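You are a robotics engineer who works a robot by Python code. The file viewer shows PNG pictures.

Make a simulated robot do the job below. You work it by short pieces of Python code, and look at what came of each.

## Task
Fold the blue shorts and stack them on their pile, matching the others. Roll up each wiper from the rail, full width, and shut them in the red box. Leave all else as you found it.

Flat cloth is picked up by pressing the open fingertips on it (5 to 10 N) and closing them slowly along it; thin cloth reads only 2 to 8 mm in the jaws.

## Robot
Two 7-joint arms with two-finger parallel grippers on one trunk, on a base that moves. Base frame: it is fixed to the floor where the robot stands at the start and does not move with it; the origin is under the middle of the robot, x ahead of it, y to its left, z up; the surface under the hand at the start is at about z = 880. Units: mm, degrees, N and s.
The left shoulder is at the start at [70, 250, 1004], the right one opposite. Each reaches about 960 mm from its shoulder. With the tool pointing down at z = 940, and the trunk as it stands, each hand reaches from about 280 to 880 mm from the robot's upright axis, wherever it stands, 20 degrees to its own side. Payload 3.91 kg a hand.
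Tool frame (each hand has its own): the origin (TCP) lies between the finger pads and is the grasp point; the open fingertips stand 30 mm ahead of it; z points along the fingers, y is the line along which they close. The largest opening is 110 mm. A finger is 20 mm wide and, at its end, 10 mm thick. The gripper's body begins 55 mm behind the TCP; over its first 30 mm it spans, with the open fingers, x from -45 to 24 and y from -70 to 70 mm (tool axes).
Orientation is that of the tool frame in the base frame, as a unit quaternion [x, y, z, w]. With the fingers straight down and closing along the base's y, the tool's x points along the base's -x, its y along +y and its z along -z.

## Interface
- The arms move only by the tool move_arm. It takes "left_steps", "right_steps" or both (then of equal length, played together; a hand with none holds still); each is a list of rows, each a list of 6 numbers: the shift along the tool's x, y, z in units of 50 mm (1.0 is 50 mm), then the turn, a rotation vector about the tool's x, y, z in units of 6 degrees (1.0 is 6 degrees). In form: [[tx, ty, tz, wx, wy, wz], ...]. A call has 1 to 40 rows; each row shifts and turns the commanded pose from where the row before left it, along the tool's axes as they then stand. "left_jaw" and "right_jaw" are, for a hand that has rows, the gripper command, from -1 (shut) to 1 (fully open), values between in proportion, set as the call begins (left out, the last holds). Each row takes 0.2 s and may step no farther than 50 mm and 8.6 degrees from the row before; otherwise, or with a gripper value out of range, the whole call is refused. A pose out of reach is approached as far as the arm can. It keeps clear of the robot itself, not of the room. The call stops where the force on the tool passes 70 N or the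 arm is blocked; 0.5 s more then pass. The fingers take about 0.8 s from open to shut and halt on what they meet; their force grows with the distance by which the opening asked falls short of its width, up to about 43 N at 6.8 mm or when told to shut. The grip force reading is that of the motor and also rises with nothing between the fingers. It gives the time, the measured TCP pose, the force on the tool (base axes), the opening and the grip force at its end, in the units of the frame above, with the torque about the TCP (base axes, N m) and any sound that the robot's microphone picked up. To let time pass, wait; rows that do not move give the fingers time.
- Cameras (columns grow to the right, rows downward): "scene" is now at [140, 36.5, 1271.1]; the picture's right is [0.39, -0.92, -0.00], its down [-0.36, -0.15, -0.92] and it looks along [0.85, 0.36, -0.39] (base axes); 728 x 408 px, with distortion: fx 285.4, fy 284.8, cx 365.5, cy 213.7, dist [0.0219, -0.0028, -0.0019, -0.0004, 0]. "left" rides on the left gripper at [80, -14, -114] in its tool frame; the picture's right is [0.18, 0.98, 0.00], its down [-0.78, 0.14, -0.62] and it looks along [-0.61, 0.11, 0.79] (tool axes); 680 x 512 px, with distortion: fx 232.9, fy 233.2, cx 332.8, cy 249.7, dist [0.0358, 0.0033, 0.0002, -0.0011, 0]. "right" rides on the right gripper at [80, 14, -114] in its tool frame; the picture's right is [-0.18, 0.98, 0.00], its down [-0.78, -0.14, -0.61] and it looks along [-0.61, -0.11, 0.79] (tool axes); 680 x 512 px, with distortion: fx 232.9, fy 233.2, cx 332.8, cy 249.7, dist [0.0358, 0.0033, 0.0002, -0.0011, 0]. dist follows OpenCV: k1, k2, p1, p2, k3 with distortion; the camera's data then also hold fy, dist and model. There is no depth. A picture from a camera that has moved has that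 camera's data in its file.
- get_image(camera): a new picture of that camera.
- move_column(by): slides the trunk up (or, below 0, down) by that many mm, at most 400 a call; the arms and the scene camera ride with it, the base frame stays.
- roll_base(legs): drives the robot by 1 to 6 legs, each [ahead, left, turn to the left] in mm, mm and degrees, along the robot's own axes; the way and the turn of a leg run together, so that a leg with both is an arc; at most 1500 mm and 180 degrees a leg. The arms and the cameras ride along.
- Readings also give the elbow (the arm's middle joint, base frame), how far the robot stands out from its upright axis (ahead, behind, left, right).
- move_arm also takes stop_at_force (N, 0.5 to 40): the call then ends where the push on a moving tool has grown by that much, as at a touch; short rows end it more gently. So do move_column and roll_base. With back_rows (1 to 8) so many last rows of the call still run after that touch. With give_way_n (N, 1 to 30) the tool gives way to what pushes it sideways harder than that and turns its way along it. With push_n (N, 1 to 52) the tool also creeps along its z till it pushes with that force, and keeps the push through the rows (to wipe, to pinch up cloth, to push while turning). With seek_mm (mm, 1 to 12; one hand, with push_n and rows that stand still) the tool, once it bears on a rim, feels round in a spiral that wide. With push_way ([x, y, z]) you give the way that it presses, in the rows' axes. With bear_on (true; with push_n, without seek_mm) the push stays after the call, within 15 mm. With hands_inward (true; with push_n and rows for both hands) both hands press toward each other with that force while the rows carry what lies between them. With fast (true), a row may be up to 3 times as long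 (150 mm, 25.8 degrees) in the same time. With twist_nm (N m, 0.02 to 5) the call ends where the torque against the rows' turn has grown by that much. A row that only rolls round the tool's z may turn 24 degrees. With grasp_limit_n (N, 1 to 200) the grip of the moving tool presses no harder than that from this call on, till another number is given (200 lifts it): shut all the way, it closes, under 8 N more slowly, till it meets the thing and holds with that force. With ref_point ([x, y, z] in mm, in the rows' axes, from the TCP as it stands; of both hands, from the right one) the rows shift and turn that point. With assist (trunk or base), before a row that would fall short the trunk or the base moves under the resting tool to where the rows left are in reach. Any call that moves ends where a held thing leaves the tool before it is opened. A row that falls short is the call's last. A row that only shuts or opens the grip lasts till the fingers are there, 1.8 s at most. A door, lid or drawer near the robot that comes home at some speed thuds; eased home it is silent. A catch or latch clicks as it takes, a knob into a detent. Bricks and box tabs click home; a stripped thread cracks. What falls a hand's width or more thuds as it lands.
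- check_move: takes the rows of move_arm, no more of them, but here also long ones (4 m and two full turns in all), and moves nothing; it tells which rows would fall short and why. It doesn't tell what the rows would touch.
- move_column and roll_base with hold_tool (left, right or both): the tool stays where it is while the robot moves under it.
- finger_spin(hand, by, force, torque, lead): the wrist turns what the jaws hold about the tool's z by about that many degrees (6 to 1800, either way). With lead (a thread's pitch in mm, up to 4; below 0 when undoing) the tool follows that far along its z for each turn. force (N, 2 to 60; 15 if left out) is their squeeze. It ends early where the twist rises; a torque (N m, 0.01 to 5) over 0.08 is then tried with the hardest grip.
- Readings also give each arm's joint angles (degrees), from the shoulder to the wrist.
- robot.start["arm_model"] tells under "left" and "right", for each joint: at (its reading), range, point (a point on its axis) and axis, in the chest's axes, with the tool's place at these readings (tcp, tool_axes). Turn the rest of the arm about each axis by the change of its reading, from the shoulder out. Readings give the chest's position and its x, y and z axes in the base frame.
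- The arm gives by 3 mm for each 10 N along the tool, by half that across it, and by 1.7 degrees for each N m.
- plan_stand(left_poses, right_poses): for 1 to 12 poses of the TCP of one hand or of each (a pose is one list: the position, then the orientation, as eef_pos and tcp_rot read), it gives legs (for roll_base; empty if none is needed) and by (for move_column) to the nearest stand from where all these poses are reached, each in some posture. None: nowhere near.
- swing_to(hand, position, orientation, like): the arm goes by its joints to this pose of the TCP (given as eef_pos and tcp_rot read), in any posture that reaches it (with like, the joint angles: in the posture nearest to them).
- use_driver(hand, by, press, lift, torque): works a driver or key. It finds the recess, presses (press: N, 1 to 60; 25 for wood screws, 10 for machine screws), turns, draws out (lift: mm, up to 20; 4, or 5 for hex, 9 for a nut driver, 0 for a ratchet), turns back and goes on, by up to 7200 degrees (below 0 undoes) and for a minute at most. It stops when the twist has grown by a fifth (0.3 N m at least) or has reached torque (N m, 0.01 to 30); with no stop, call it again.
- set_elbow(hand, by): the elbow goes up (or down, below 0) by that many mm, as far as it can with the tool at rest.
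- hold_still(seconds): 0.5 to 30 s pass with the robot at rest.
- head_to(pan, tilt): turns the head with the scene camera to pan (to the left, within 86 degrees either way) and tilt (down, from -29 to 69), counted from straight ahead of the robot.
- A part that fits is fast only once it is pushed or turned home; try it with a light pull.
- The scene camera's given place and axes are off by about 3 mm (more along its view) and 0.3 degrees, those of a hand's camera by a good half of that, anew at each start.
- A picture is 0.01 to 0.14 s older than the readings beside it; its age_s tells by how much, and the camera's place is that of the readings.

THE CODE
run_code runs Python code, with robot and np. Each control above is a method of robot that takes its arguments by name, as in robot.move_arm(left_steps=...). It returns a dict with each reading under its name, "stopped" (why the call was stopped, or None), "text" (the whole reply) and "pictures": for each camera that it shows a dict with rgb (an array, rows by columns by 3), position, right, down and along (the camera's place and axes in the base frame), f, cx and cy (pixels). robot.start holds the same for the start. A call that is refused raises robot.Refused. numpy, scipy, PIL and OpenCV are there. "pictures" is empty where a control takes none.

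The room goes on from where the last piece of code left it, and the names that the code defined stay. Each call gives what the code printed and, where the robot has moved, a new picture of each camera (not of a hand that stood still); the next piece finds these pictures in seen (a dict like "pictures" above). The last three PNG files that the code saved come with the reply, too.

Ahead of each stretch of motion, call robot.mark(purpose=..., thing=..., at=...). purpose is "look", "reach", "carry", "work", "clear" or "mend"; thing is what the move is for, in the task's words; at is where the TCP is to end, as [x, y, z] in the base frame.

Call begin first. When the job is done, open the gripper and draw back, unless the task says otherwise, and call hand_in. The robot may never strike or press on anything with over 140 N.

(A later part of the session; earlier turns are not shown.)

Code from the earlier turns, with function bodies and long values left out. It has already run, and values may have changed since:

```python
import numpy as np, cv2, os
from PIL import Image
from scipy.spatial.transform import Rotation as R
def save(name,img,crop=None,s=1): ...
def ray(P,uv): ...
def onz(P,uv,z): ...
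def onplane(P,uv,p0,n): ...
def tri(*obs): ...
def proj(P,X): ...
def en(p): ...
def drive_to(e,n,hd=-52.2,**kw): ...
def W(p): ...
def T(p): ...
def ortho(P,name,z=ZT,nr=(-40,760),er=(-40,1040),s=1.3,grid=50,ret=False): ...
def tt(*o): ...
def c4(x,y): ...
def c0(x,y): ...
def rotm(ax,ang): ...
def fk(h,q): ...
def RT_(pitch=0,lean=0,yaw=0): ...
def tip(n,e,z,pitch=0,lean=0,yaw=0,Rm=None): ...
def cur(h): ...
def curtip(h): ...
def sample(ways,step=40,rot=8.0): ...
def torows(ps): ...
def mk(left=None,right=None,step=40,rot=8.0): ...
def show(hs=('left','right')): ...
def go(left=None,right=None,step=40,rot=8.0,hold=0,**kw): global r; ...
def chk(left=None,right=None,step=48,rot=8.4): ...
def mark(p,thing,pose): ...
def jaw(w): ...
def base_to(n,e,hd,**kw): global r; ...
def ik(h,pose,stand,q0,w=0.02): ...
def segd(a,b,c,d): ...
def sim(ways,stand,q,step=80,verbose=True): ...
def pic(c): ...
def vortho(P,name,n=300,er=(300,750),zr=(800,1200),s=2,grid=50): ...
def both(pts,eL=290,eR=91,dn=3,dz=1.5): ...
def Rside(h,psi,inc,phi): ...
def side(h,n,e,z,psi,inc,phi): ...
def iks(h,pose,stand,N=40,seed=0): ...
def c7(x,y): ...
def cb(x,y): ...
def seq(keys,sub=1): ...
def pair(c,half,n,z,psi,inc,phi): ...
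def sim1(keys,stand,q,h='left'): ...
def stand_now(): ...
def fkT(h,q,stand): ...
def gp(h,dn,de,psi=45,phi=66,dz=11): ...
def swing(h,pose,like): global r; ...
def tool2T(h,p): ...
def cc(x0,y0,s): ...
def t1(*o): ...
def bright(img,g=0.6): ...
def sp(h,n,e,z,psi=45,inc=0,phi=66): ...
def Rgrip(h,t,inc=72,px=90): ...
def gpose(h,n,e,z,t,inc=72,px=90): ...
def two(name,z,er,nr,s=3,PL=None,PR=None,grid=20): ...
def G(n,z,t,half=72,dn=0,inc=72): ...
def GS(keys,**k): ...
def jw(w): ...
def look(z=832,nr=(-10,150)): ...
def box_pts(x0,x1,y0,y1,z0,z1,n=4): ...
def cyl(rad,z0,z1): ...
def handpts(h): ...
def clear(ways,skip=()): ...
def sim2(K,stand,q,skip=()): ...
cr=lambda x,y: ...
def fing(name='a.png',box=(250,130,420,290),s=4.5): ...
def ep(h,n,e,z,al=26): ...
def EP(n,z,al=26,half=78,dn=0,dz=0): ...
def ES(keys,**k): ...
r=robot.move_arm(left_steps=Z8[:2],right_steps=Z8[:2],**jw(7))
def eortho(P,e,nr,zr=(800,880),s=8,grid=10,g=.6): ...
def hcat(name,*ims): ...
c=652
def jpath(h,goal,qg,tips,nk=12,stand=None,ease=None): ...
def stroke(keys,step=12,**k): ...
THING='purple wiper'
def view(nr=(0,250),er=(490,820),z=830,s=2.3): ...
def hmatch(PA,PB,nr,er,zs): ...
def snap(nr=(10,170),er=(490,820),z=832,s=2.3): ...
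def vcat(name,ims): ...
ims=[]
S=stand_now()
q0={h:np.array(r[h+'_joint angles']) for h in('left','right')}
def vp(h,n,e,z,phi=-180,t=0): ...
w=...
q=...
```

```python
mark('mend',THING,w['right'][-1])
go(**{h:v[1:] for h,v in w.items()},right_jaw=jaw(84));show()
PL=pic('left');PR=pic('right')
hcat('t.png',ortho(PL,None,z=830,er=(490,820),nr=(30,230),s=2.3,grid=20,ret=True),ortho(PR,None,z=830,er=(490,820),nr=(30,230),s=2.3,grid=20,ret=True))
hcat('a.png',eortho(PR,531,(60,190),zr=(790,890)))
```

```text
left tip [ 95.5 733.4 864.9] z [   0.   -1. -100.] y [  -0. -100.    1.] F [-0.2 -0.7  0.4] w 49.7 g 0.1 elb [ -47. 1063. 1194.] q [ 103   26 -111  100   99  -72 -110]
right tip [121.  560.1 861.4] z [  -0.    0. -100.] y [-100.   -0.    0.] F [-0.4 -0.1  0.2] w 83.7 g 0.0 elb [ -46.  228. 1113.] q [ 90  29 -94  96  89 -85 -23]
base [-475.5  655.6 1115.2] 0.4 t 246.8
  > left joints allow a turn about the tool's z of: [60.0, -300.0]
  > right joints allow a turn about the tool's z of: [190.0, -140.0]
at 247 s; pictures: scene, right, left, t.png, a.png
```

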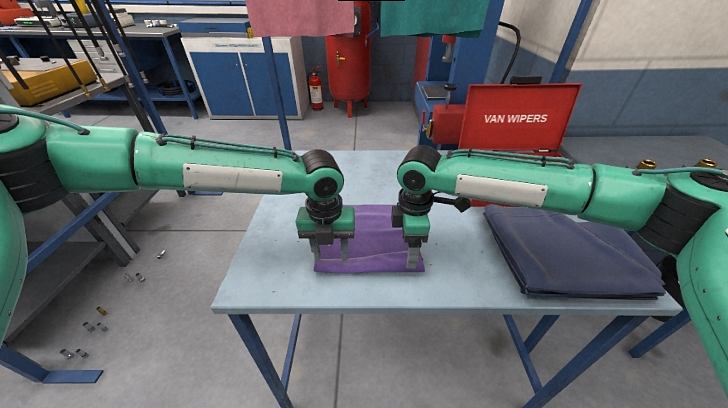

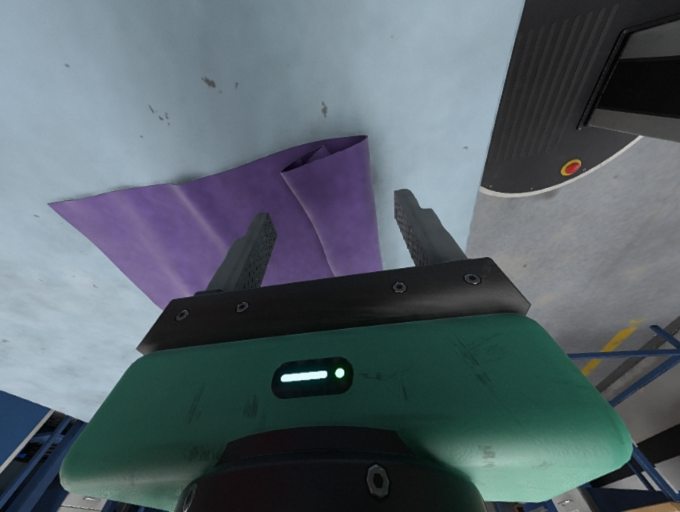

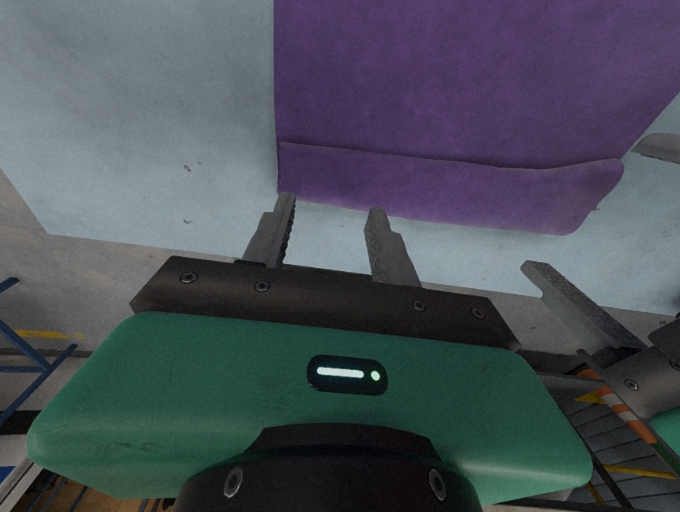

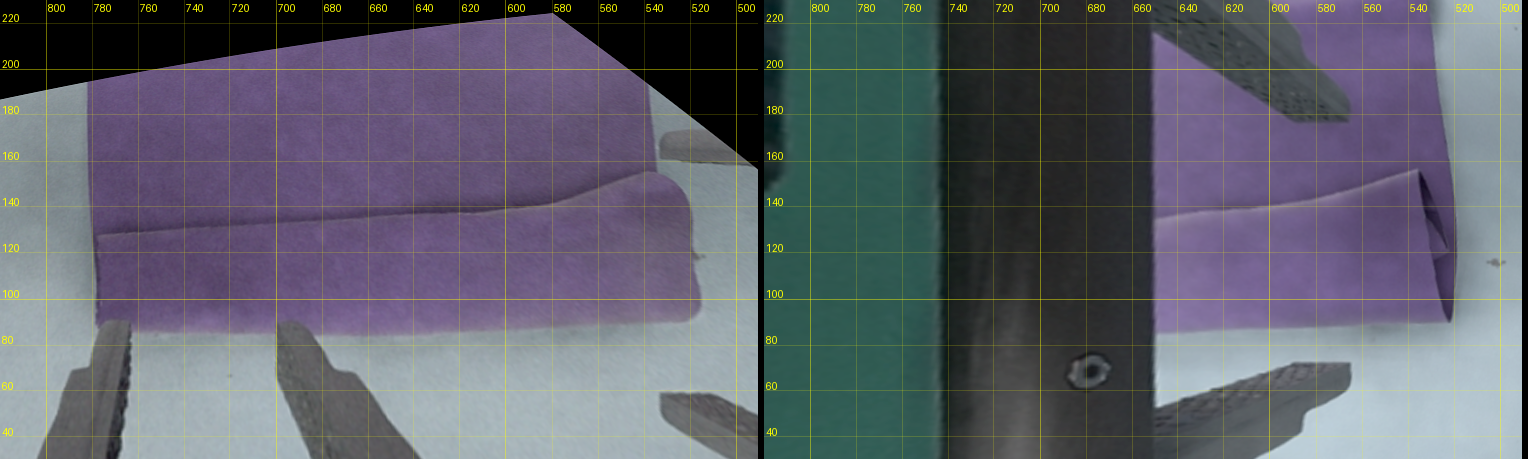

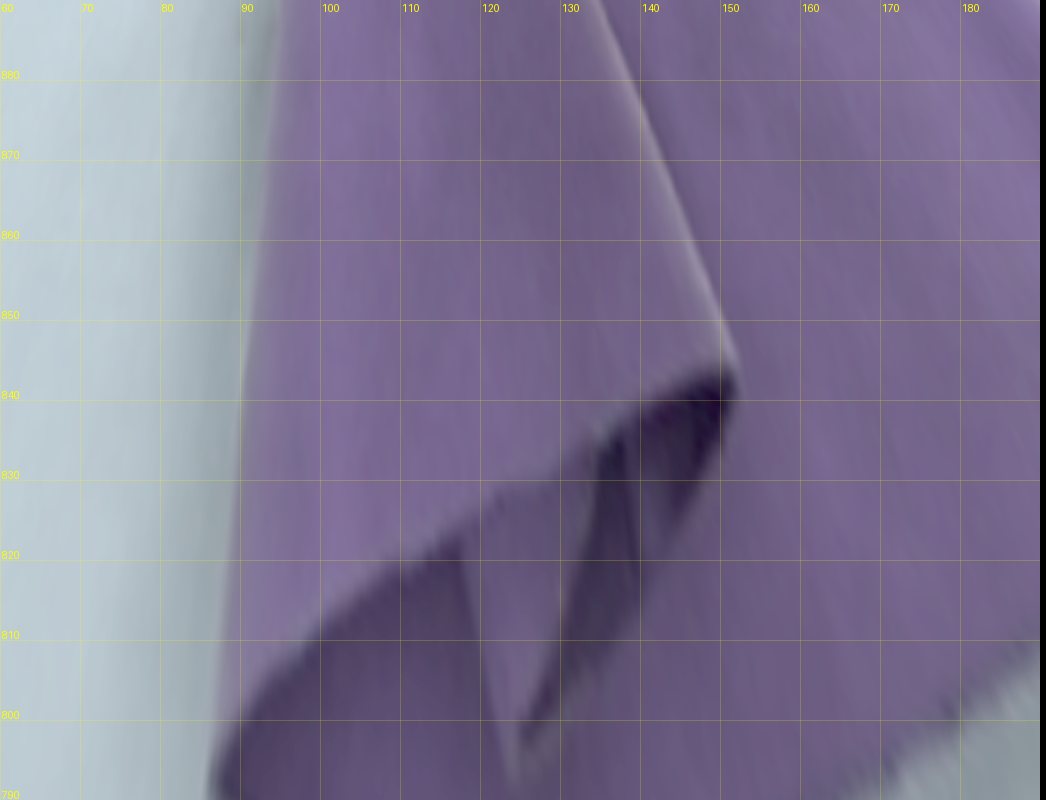

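```python
p=vp('right',125,547,826.5,-270);mark('mend',THING,p)
go(right=[vp('right',124,549,845,-270),p],step=12,right_jaw=jaw(78));show(('right',))
ims=[]
def snap2(nr=(50,200),z=830):
    a=ortho(pic('left'),None,z=z,er=(490,820),nr=nr,s=2.3,grid=20,ret=True);b=Image.fromarray(bright(pic('right')['rgb'],.65)).crop((200,130,480,270)).resize((690,345),Image.BICUBIC)
    im=Image.new('RGB',(a.width+b.width+6,max(a.height,b.height)));im.paste(a,(0,0));im.paste(b,(a.width+6,0));ims.append(im)
snap2()
if abs(r['right_ft_force'][2])<1.5:
    go(right=[vp('right',115,547,827,-270)],step=6,right_jaw=jaw(58));snap2()
    go(right=[vp('right',105,547,827,-270)],step=6,right_jaw=jaw(38));snap2();show(('right',))
vcat('t.png',ims)
```

```text
right tip [124.6 547.1 827. ] z [   0.   -0. -100.] y [-100.    0.   -0.] F [-0.3 -0.1  0.3] w 77.8 g 0.1 elb [ -49.  222. 1095.] q [ 87  30 -96  96  86 -83 -24]
base [-475.5  655.6 1115.2] 0.4 t 248.1
  > right joints allow a turn about the tool's z of: [200.0, -140.0]
right tip [105.6 547.2 827.2] z [   0.    0. -100.] y [-100.    0.   -0.] F [-0.1 -0.2  0.3] w 37.8 g 0.0 elb [ -53.  213. 1097.] q [ 87  32 -96  99  86 -83 -22]
base [-475.5  655.6 1116.1] 0.4 t 249.6
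  > right joints allow a turn about the tool's z of: [190.0, -150.0]
at 250 s; pictures: scene, right, t.png
```

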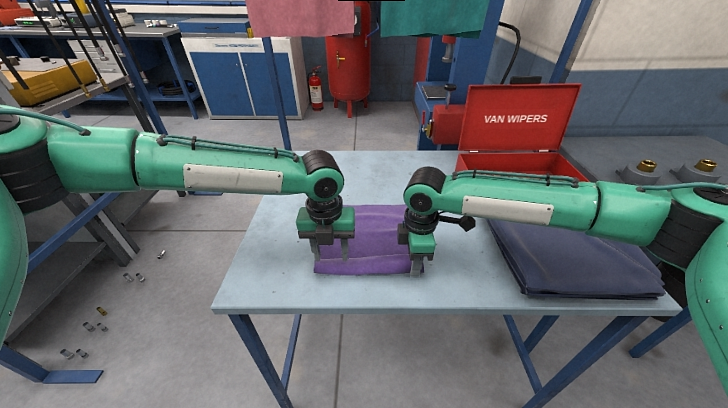

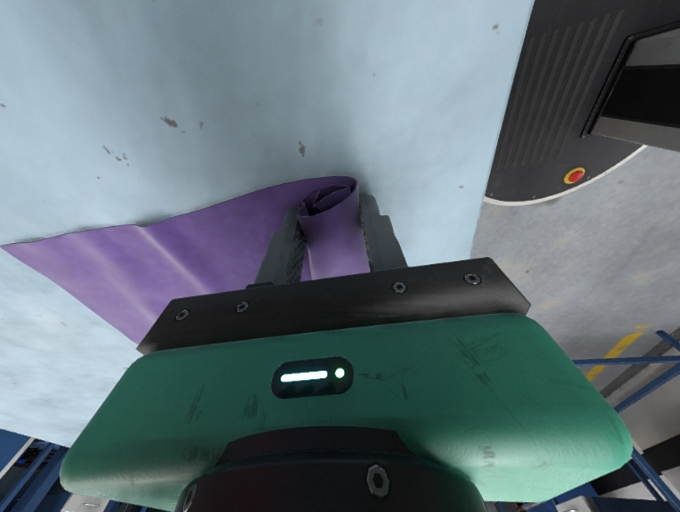

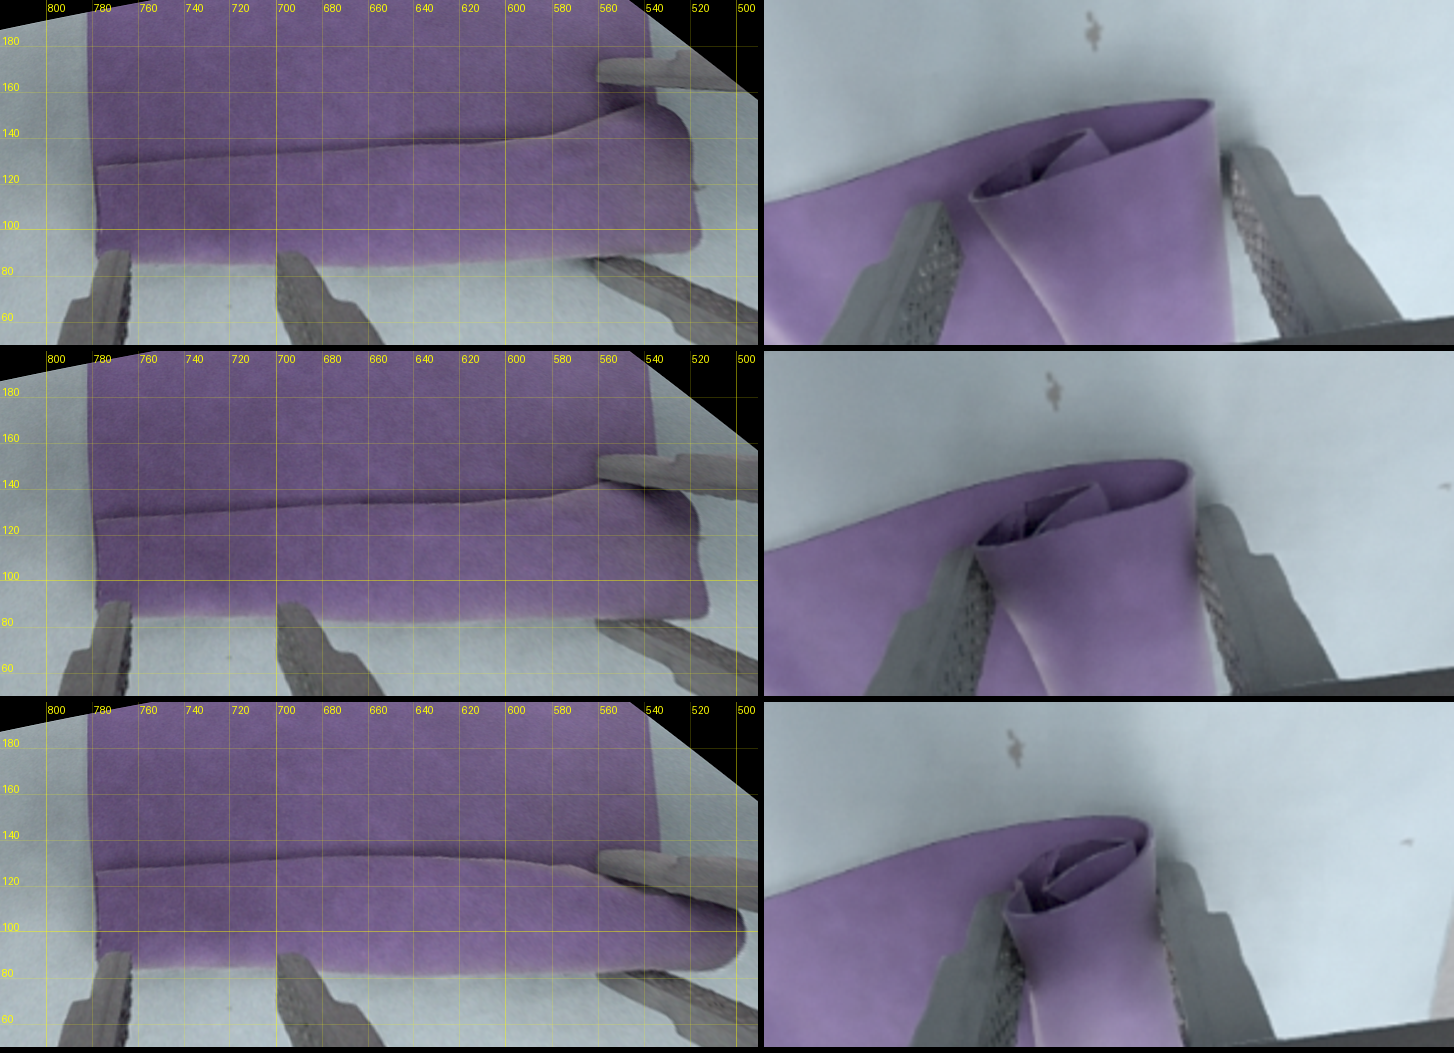

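```python
def VP(n,z,half=80,dn=0,dz=0,t=0): return dict(left=vp('left',n+dn,c+half,z+dz,-180,t),right=vp('right',n-dn,c-half,z-dz,-180,t))
def vstroke(keys,step=12,**k):
    ps=[VP(*a,**k) for a in keys];w={h:[p[h] for p in ps] for h in('left','right')};mark('work',THING,w['left'][-1]);go(**w,step=step)
g=VP(87,858)
mark('reach',THING,g['right'])
go(right=[vp('right',108,547,840,-270),vp('right',107,550,868,-262),vp('right',97,562,868,-222),g['right']],left=[vp('left',95,733,865),vp('left',94,733,865),vp('left',90,732,862),g['left']],right_jaw=jaw(50),step=14);show()
ims=[];snap(nr=(40,200),z=830);vcat('t.png',ims)
```

```text
left tip [ 87.7 732.5 857.9] z [   0.    0. -100.] y [  -0. -100.   -0.] F [-0.2 -1.   0.1] w 49.7 g 0.1 elb [ -46. 1061. 1191.] q [ 103   26 -112  101   98  -72 -108]
right tip [ 86.5 571.4 857.1] z [   0.    1. -100.] y [   1. -100.   -1.] F [-0.1 -0.1  0.2] w 49.7 g 0.0 elb [ -47.  224. 1111.] q [  90   30  -95  102   88  -85 -108]
base [-475.5  655.6 1114.1] 0.4 t 252.7
  > left joints allow a turn about the tool's z of: [60.0, -290.0]
  > right joints allow a turn about the tool's z of: [280.0, -60.0]
at 253 s; pictures: scene, right, left, t.png
```

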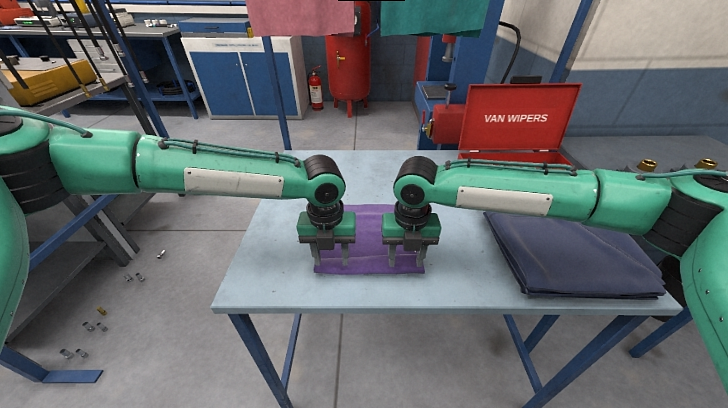

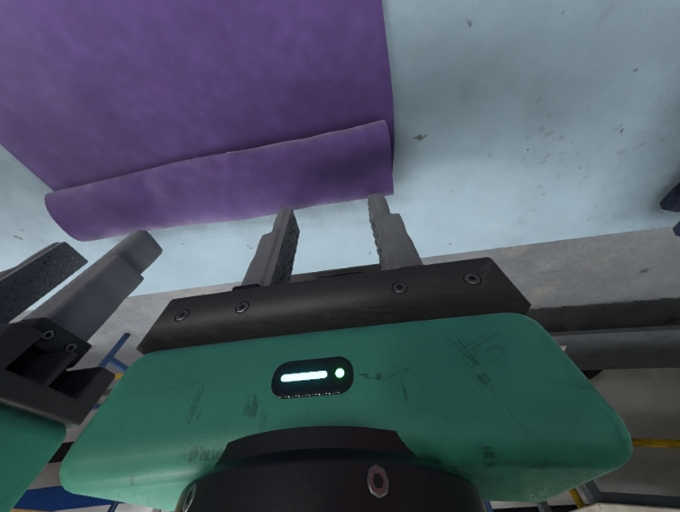

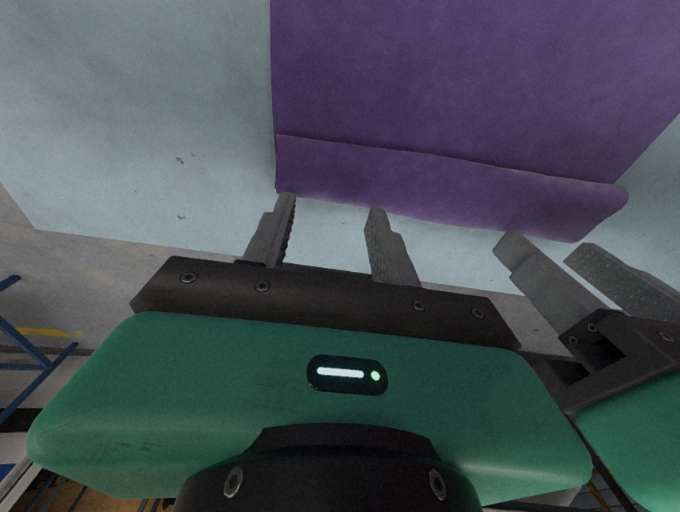

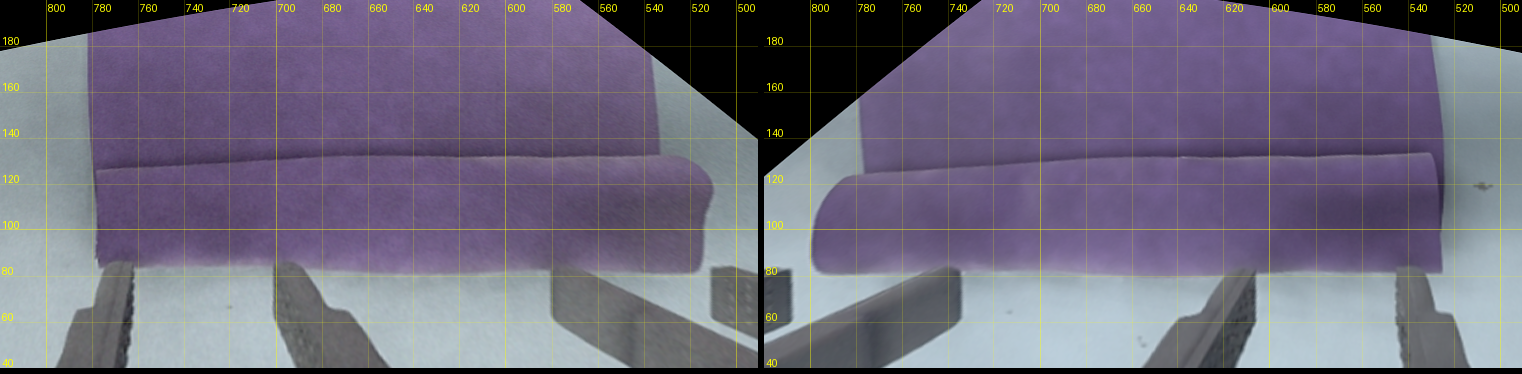

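```python
ims=[]
vstroke([(88,845),(93,834),(105,832.5),(136,832.5)],step=11);snap(nr=(80,220),z=830)
vstroke([(174,832.5)],step=11);snap(nr=(100,240),z=830);show()
vcat('t.png',ims)
```

```text
left tip [173.8 732.  832.8] z [  -0.    0. -100.] y [  -0. -100.   -0.] F [-0.3 -0.8  0. ] w 49.7 g 0.0 elb [ -29. 1027. 1163.] q [  98   20 -112   83  100  -73 -121]
right tip [174.5 572.2 832.4] z [  -0.   -0. -100.] y [  -0. -100.    0.] F [-0.4 -0.1  0.5] w 49.7 g 0.0 elb [ -30.  264. 1100.] q [  88   24  -96   84   89  -83 -120]
base [-475.5  655.6 1114.4] 0.4 t 256.0
  > left joints allow a turn about the tool's z of: [50.0, -300.0]
  > right joints allow a turn about the tool's z of: [290.0, -50.0]
at 256 s; pictures: scene, right, left, t.png
```

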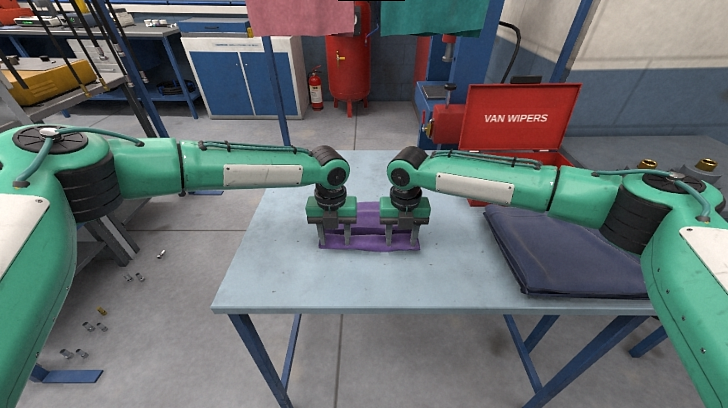

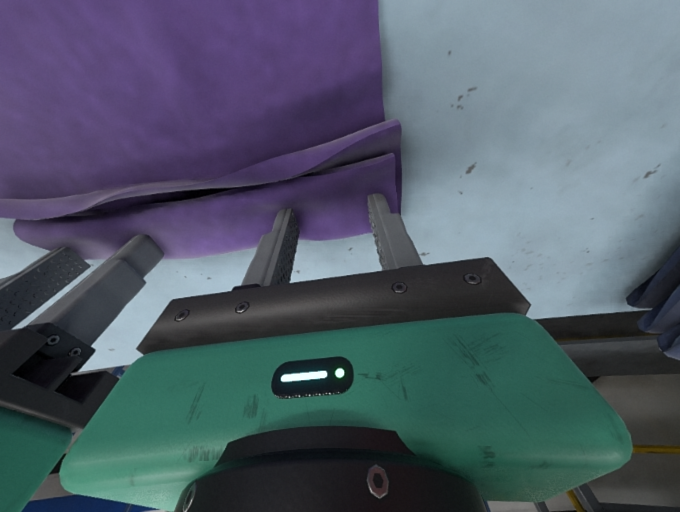

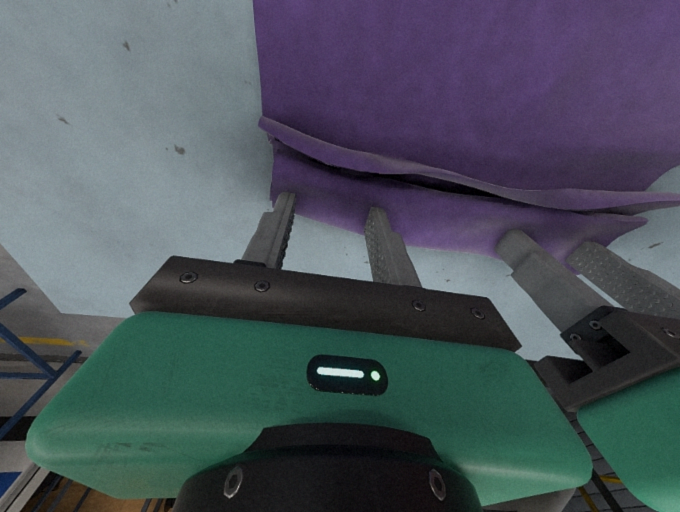

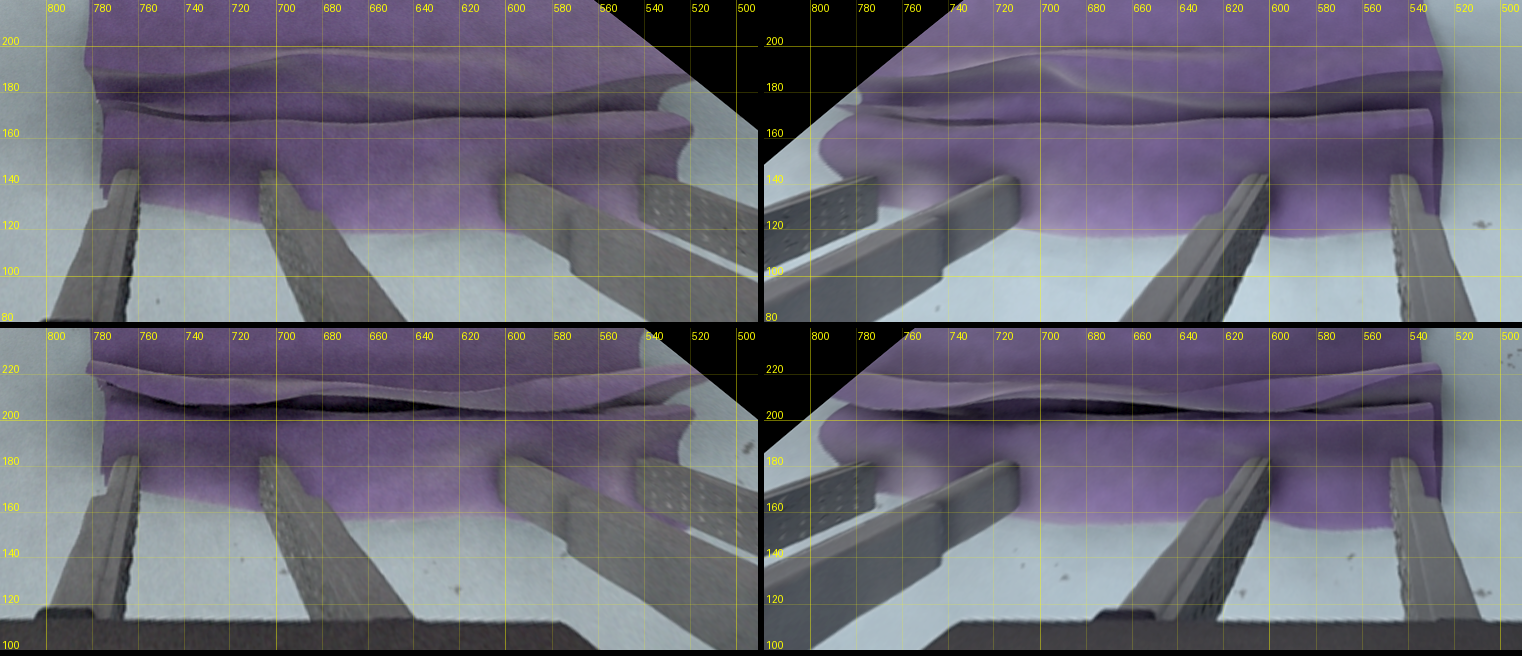

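```python
ims=[]
ps=[VP(160,831),VP(82,831)];w={h:[p[h] for p in ps] for h in('left','right')};mark('mend',THING,w['left'][-1]);go(**w,step=14);snap(nr=(40,200),z=830);show()
vcat('t.png',ims);save('b.png',bright(pic('scene')['rgb']),(280,180,460,320),6)
```

```text
left tip [ 82.4 731.  831.1] z [   0.    0. -100.] y [   1. -100.   -0.] F [ 0.2 -0.5  0.1] w 49.7 g 0.1 elb [ -42. 1058. 1178.] q [ 101   25 -113  102   96  -70 -106]
right tip [ 81.8 571.4 830.6] z [  -0.   -0. -100.] y [   1. -100.    0.] F [ 0.1 -0.2  0.4] w 49.7 g 0.1 elb [ -47.  226. 1100.] q [  88   30  -97  102   86  -83 -107]
base [-475.5  655.6 1116.5] 0.4 t 257.9
  > left joints allow a turn about the tool's z of: [60.0, -290.0]
  > right joints allow a turn about the tool's z of: [280.0, -60.0]
at 258 s; pictures: scene, right, left, t.png, b.png
```

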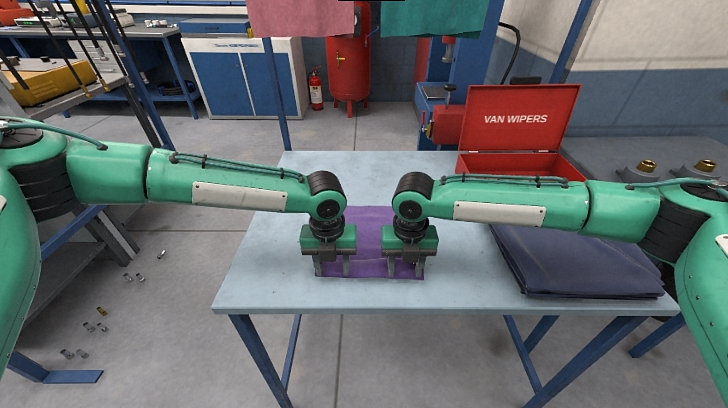

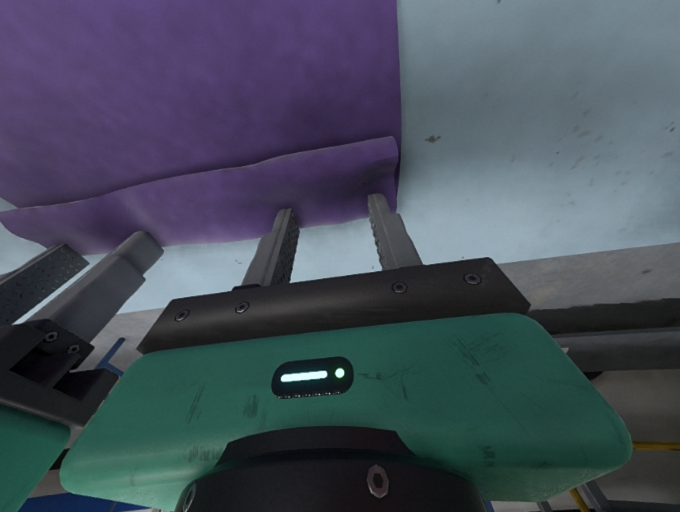

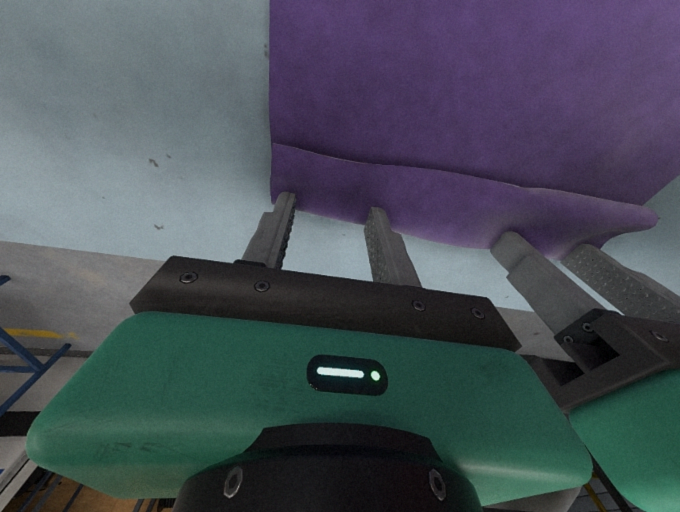

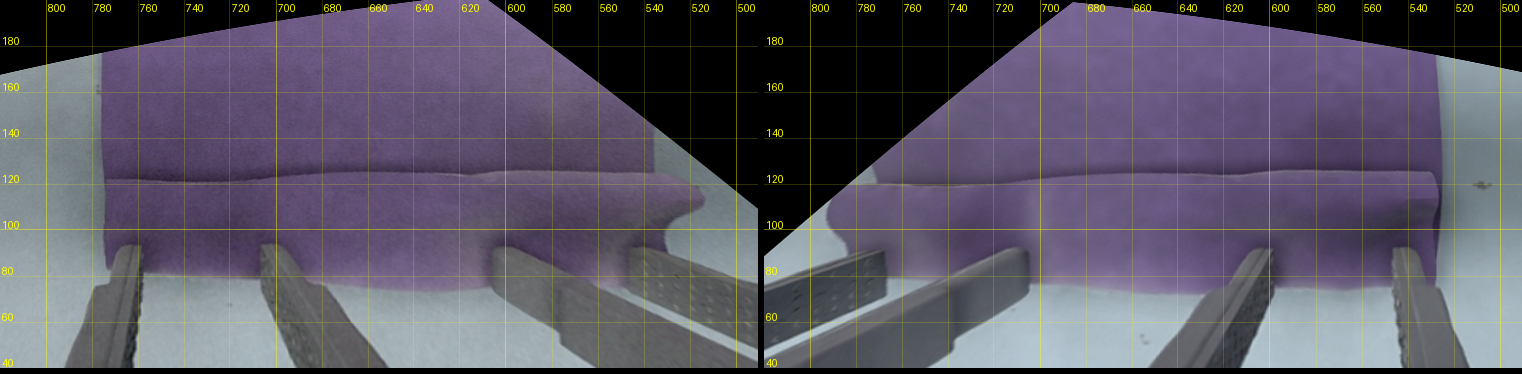

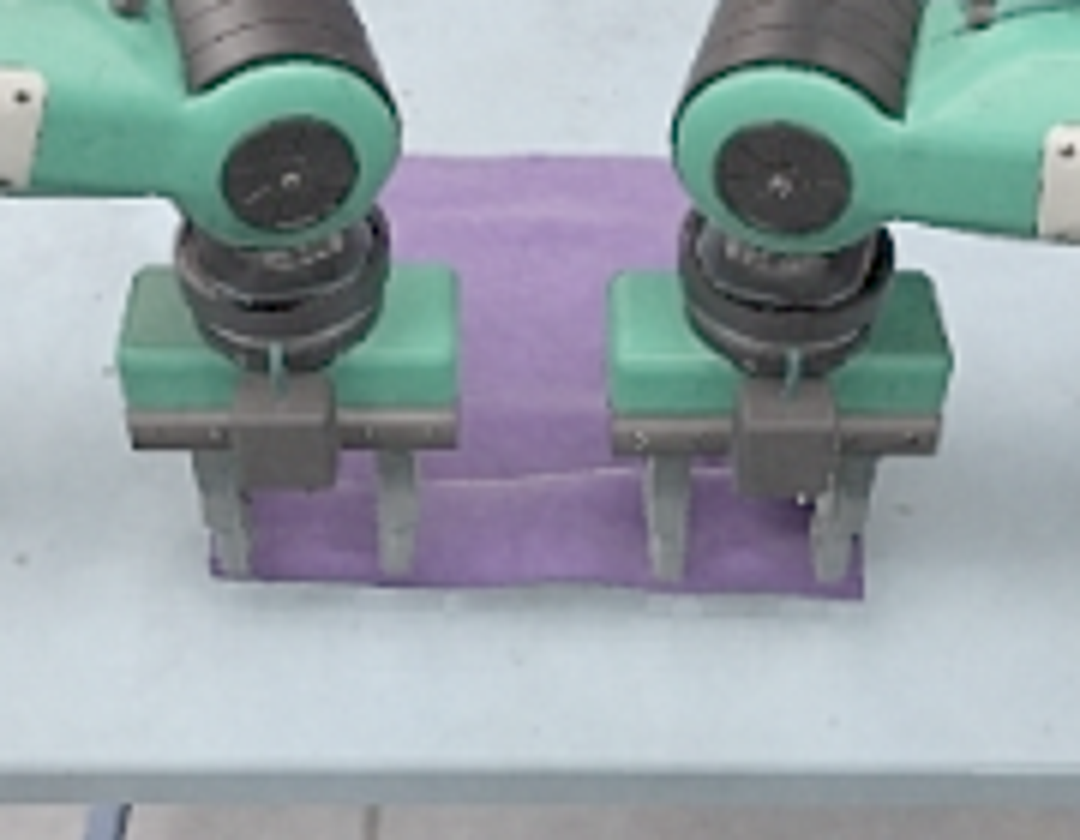

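```python
ims=[]
vstroke([(84,846),(94,848),(99,836.5)],step=11);snap(nr=(60,180),z=830)
vstroke([(127,836)],step=9);snap(nr=(60,180),z=830);show()
vcat('t.png',ims)
```

```text
left tip [126.5 732.  836. ] z [   1.    0. -100.] y [  -0. -100.   -0.] F [-0.7 -0.6  0.8] w 49.7 g 0.1 elb [ -37. 1046. 1173.] q [ 100   23 -112   93   98  -72 -113]
right tip [127.4 571.6 836.4] z [   0.    0. -100.] y [  -0. -100.   -0.] F [-0.3 -0.2  0.4] w 49.7 g 0.0 elb [ -39.  242. 1104.] q [  89   27  -96   94   88  -83 -113]
base [-475.5  655.6 1112.9] 0.4 t 260.5
  > left joints allow a turn about the tool's z of: [50.0, -300.0]
  > right joints allow a turn about the tool's z of: [280.0, -50.0]
at 260 s; pictures: scene, right, left, t.png
```

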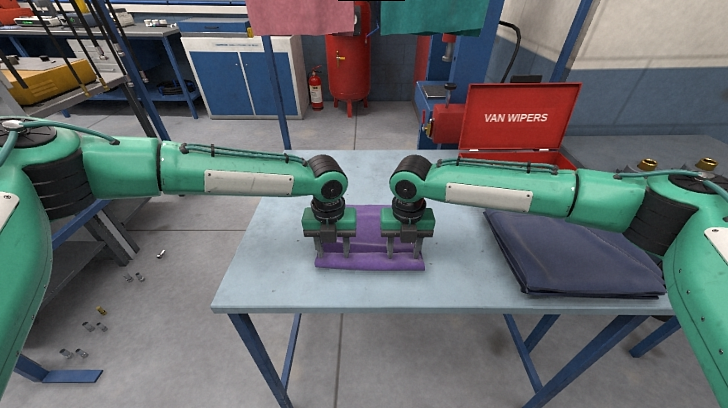

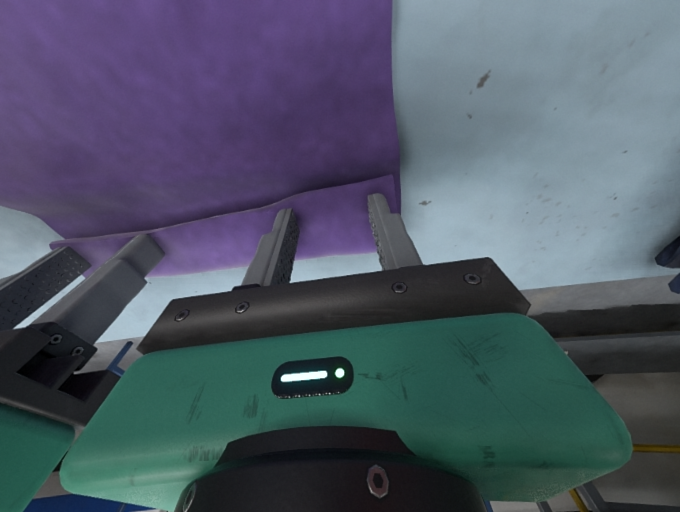

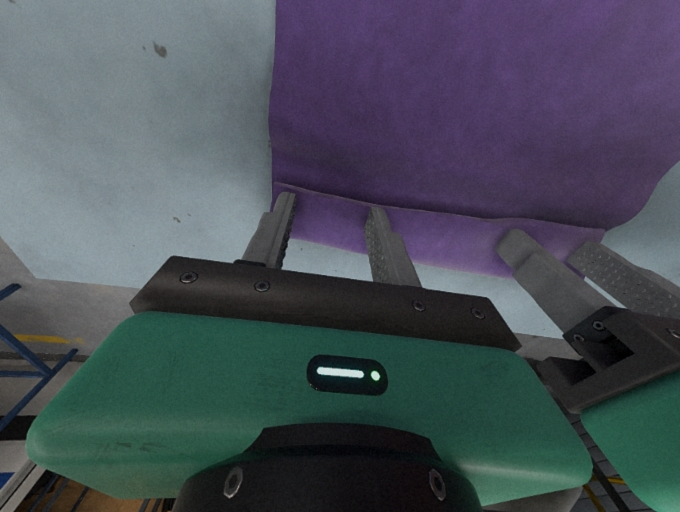

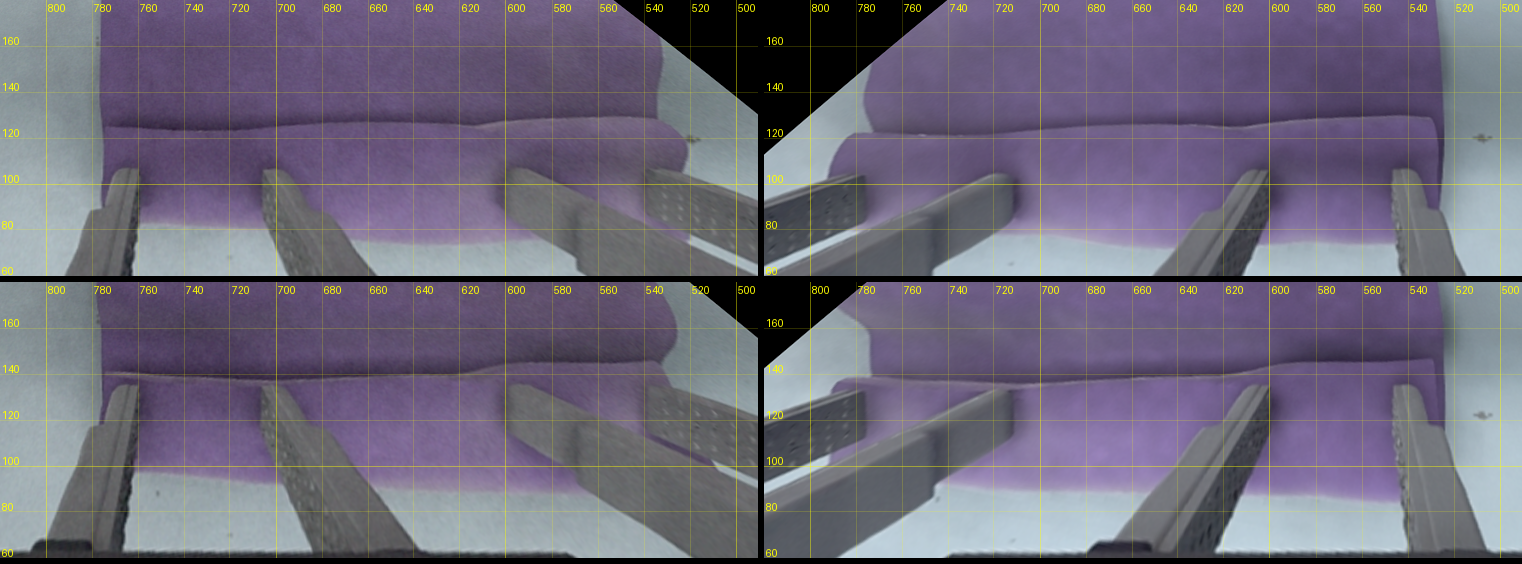

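```python
ims=[]
vstroke([(160,835.5)],step=9);snap(nr=(70,220),z=830)
vstroke([(160,846),(148,856),(128,854)],step=18);snap(nr=(70,220),z=830);show()
vcat('t.png',ims);save('b.png',bright(pic('scene')['rgb']),(280,180,460,320),6)
```

```text
left tip [128.7 732.5 854.1] z [  -0.   -0. -100.] y [   1. -100.    0.] F [-0.3 -0.7 -0.1] w 49.7 g 0.1 elb [ -40. 1050. 1182.] q [ 102   24 -112   93  100  -73 -114]
right tip [128.2 572.4 854.8] z [   0.    0. -100.] y [  -0. -100.    0.] F [-0.2 -0.2  0.2] w 49.7 g 0.1 elb [ -39.  241. 1110.] q [  90   27  -95   94   89  -85 -113]
base [-475.5  655.6 1114.2] 0.4 t 263.7
  > left joints allow a turn about the tool's z of: [50.0, -300.0]
  > right joints allow a turn about the tool's z of: [280.0, -50.0]
at 264 s; pictures: scene, right, left, t.png, b.png
```

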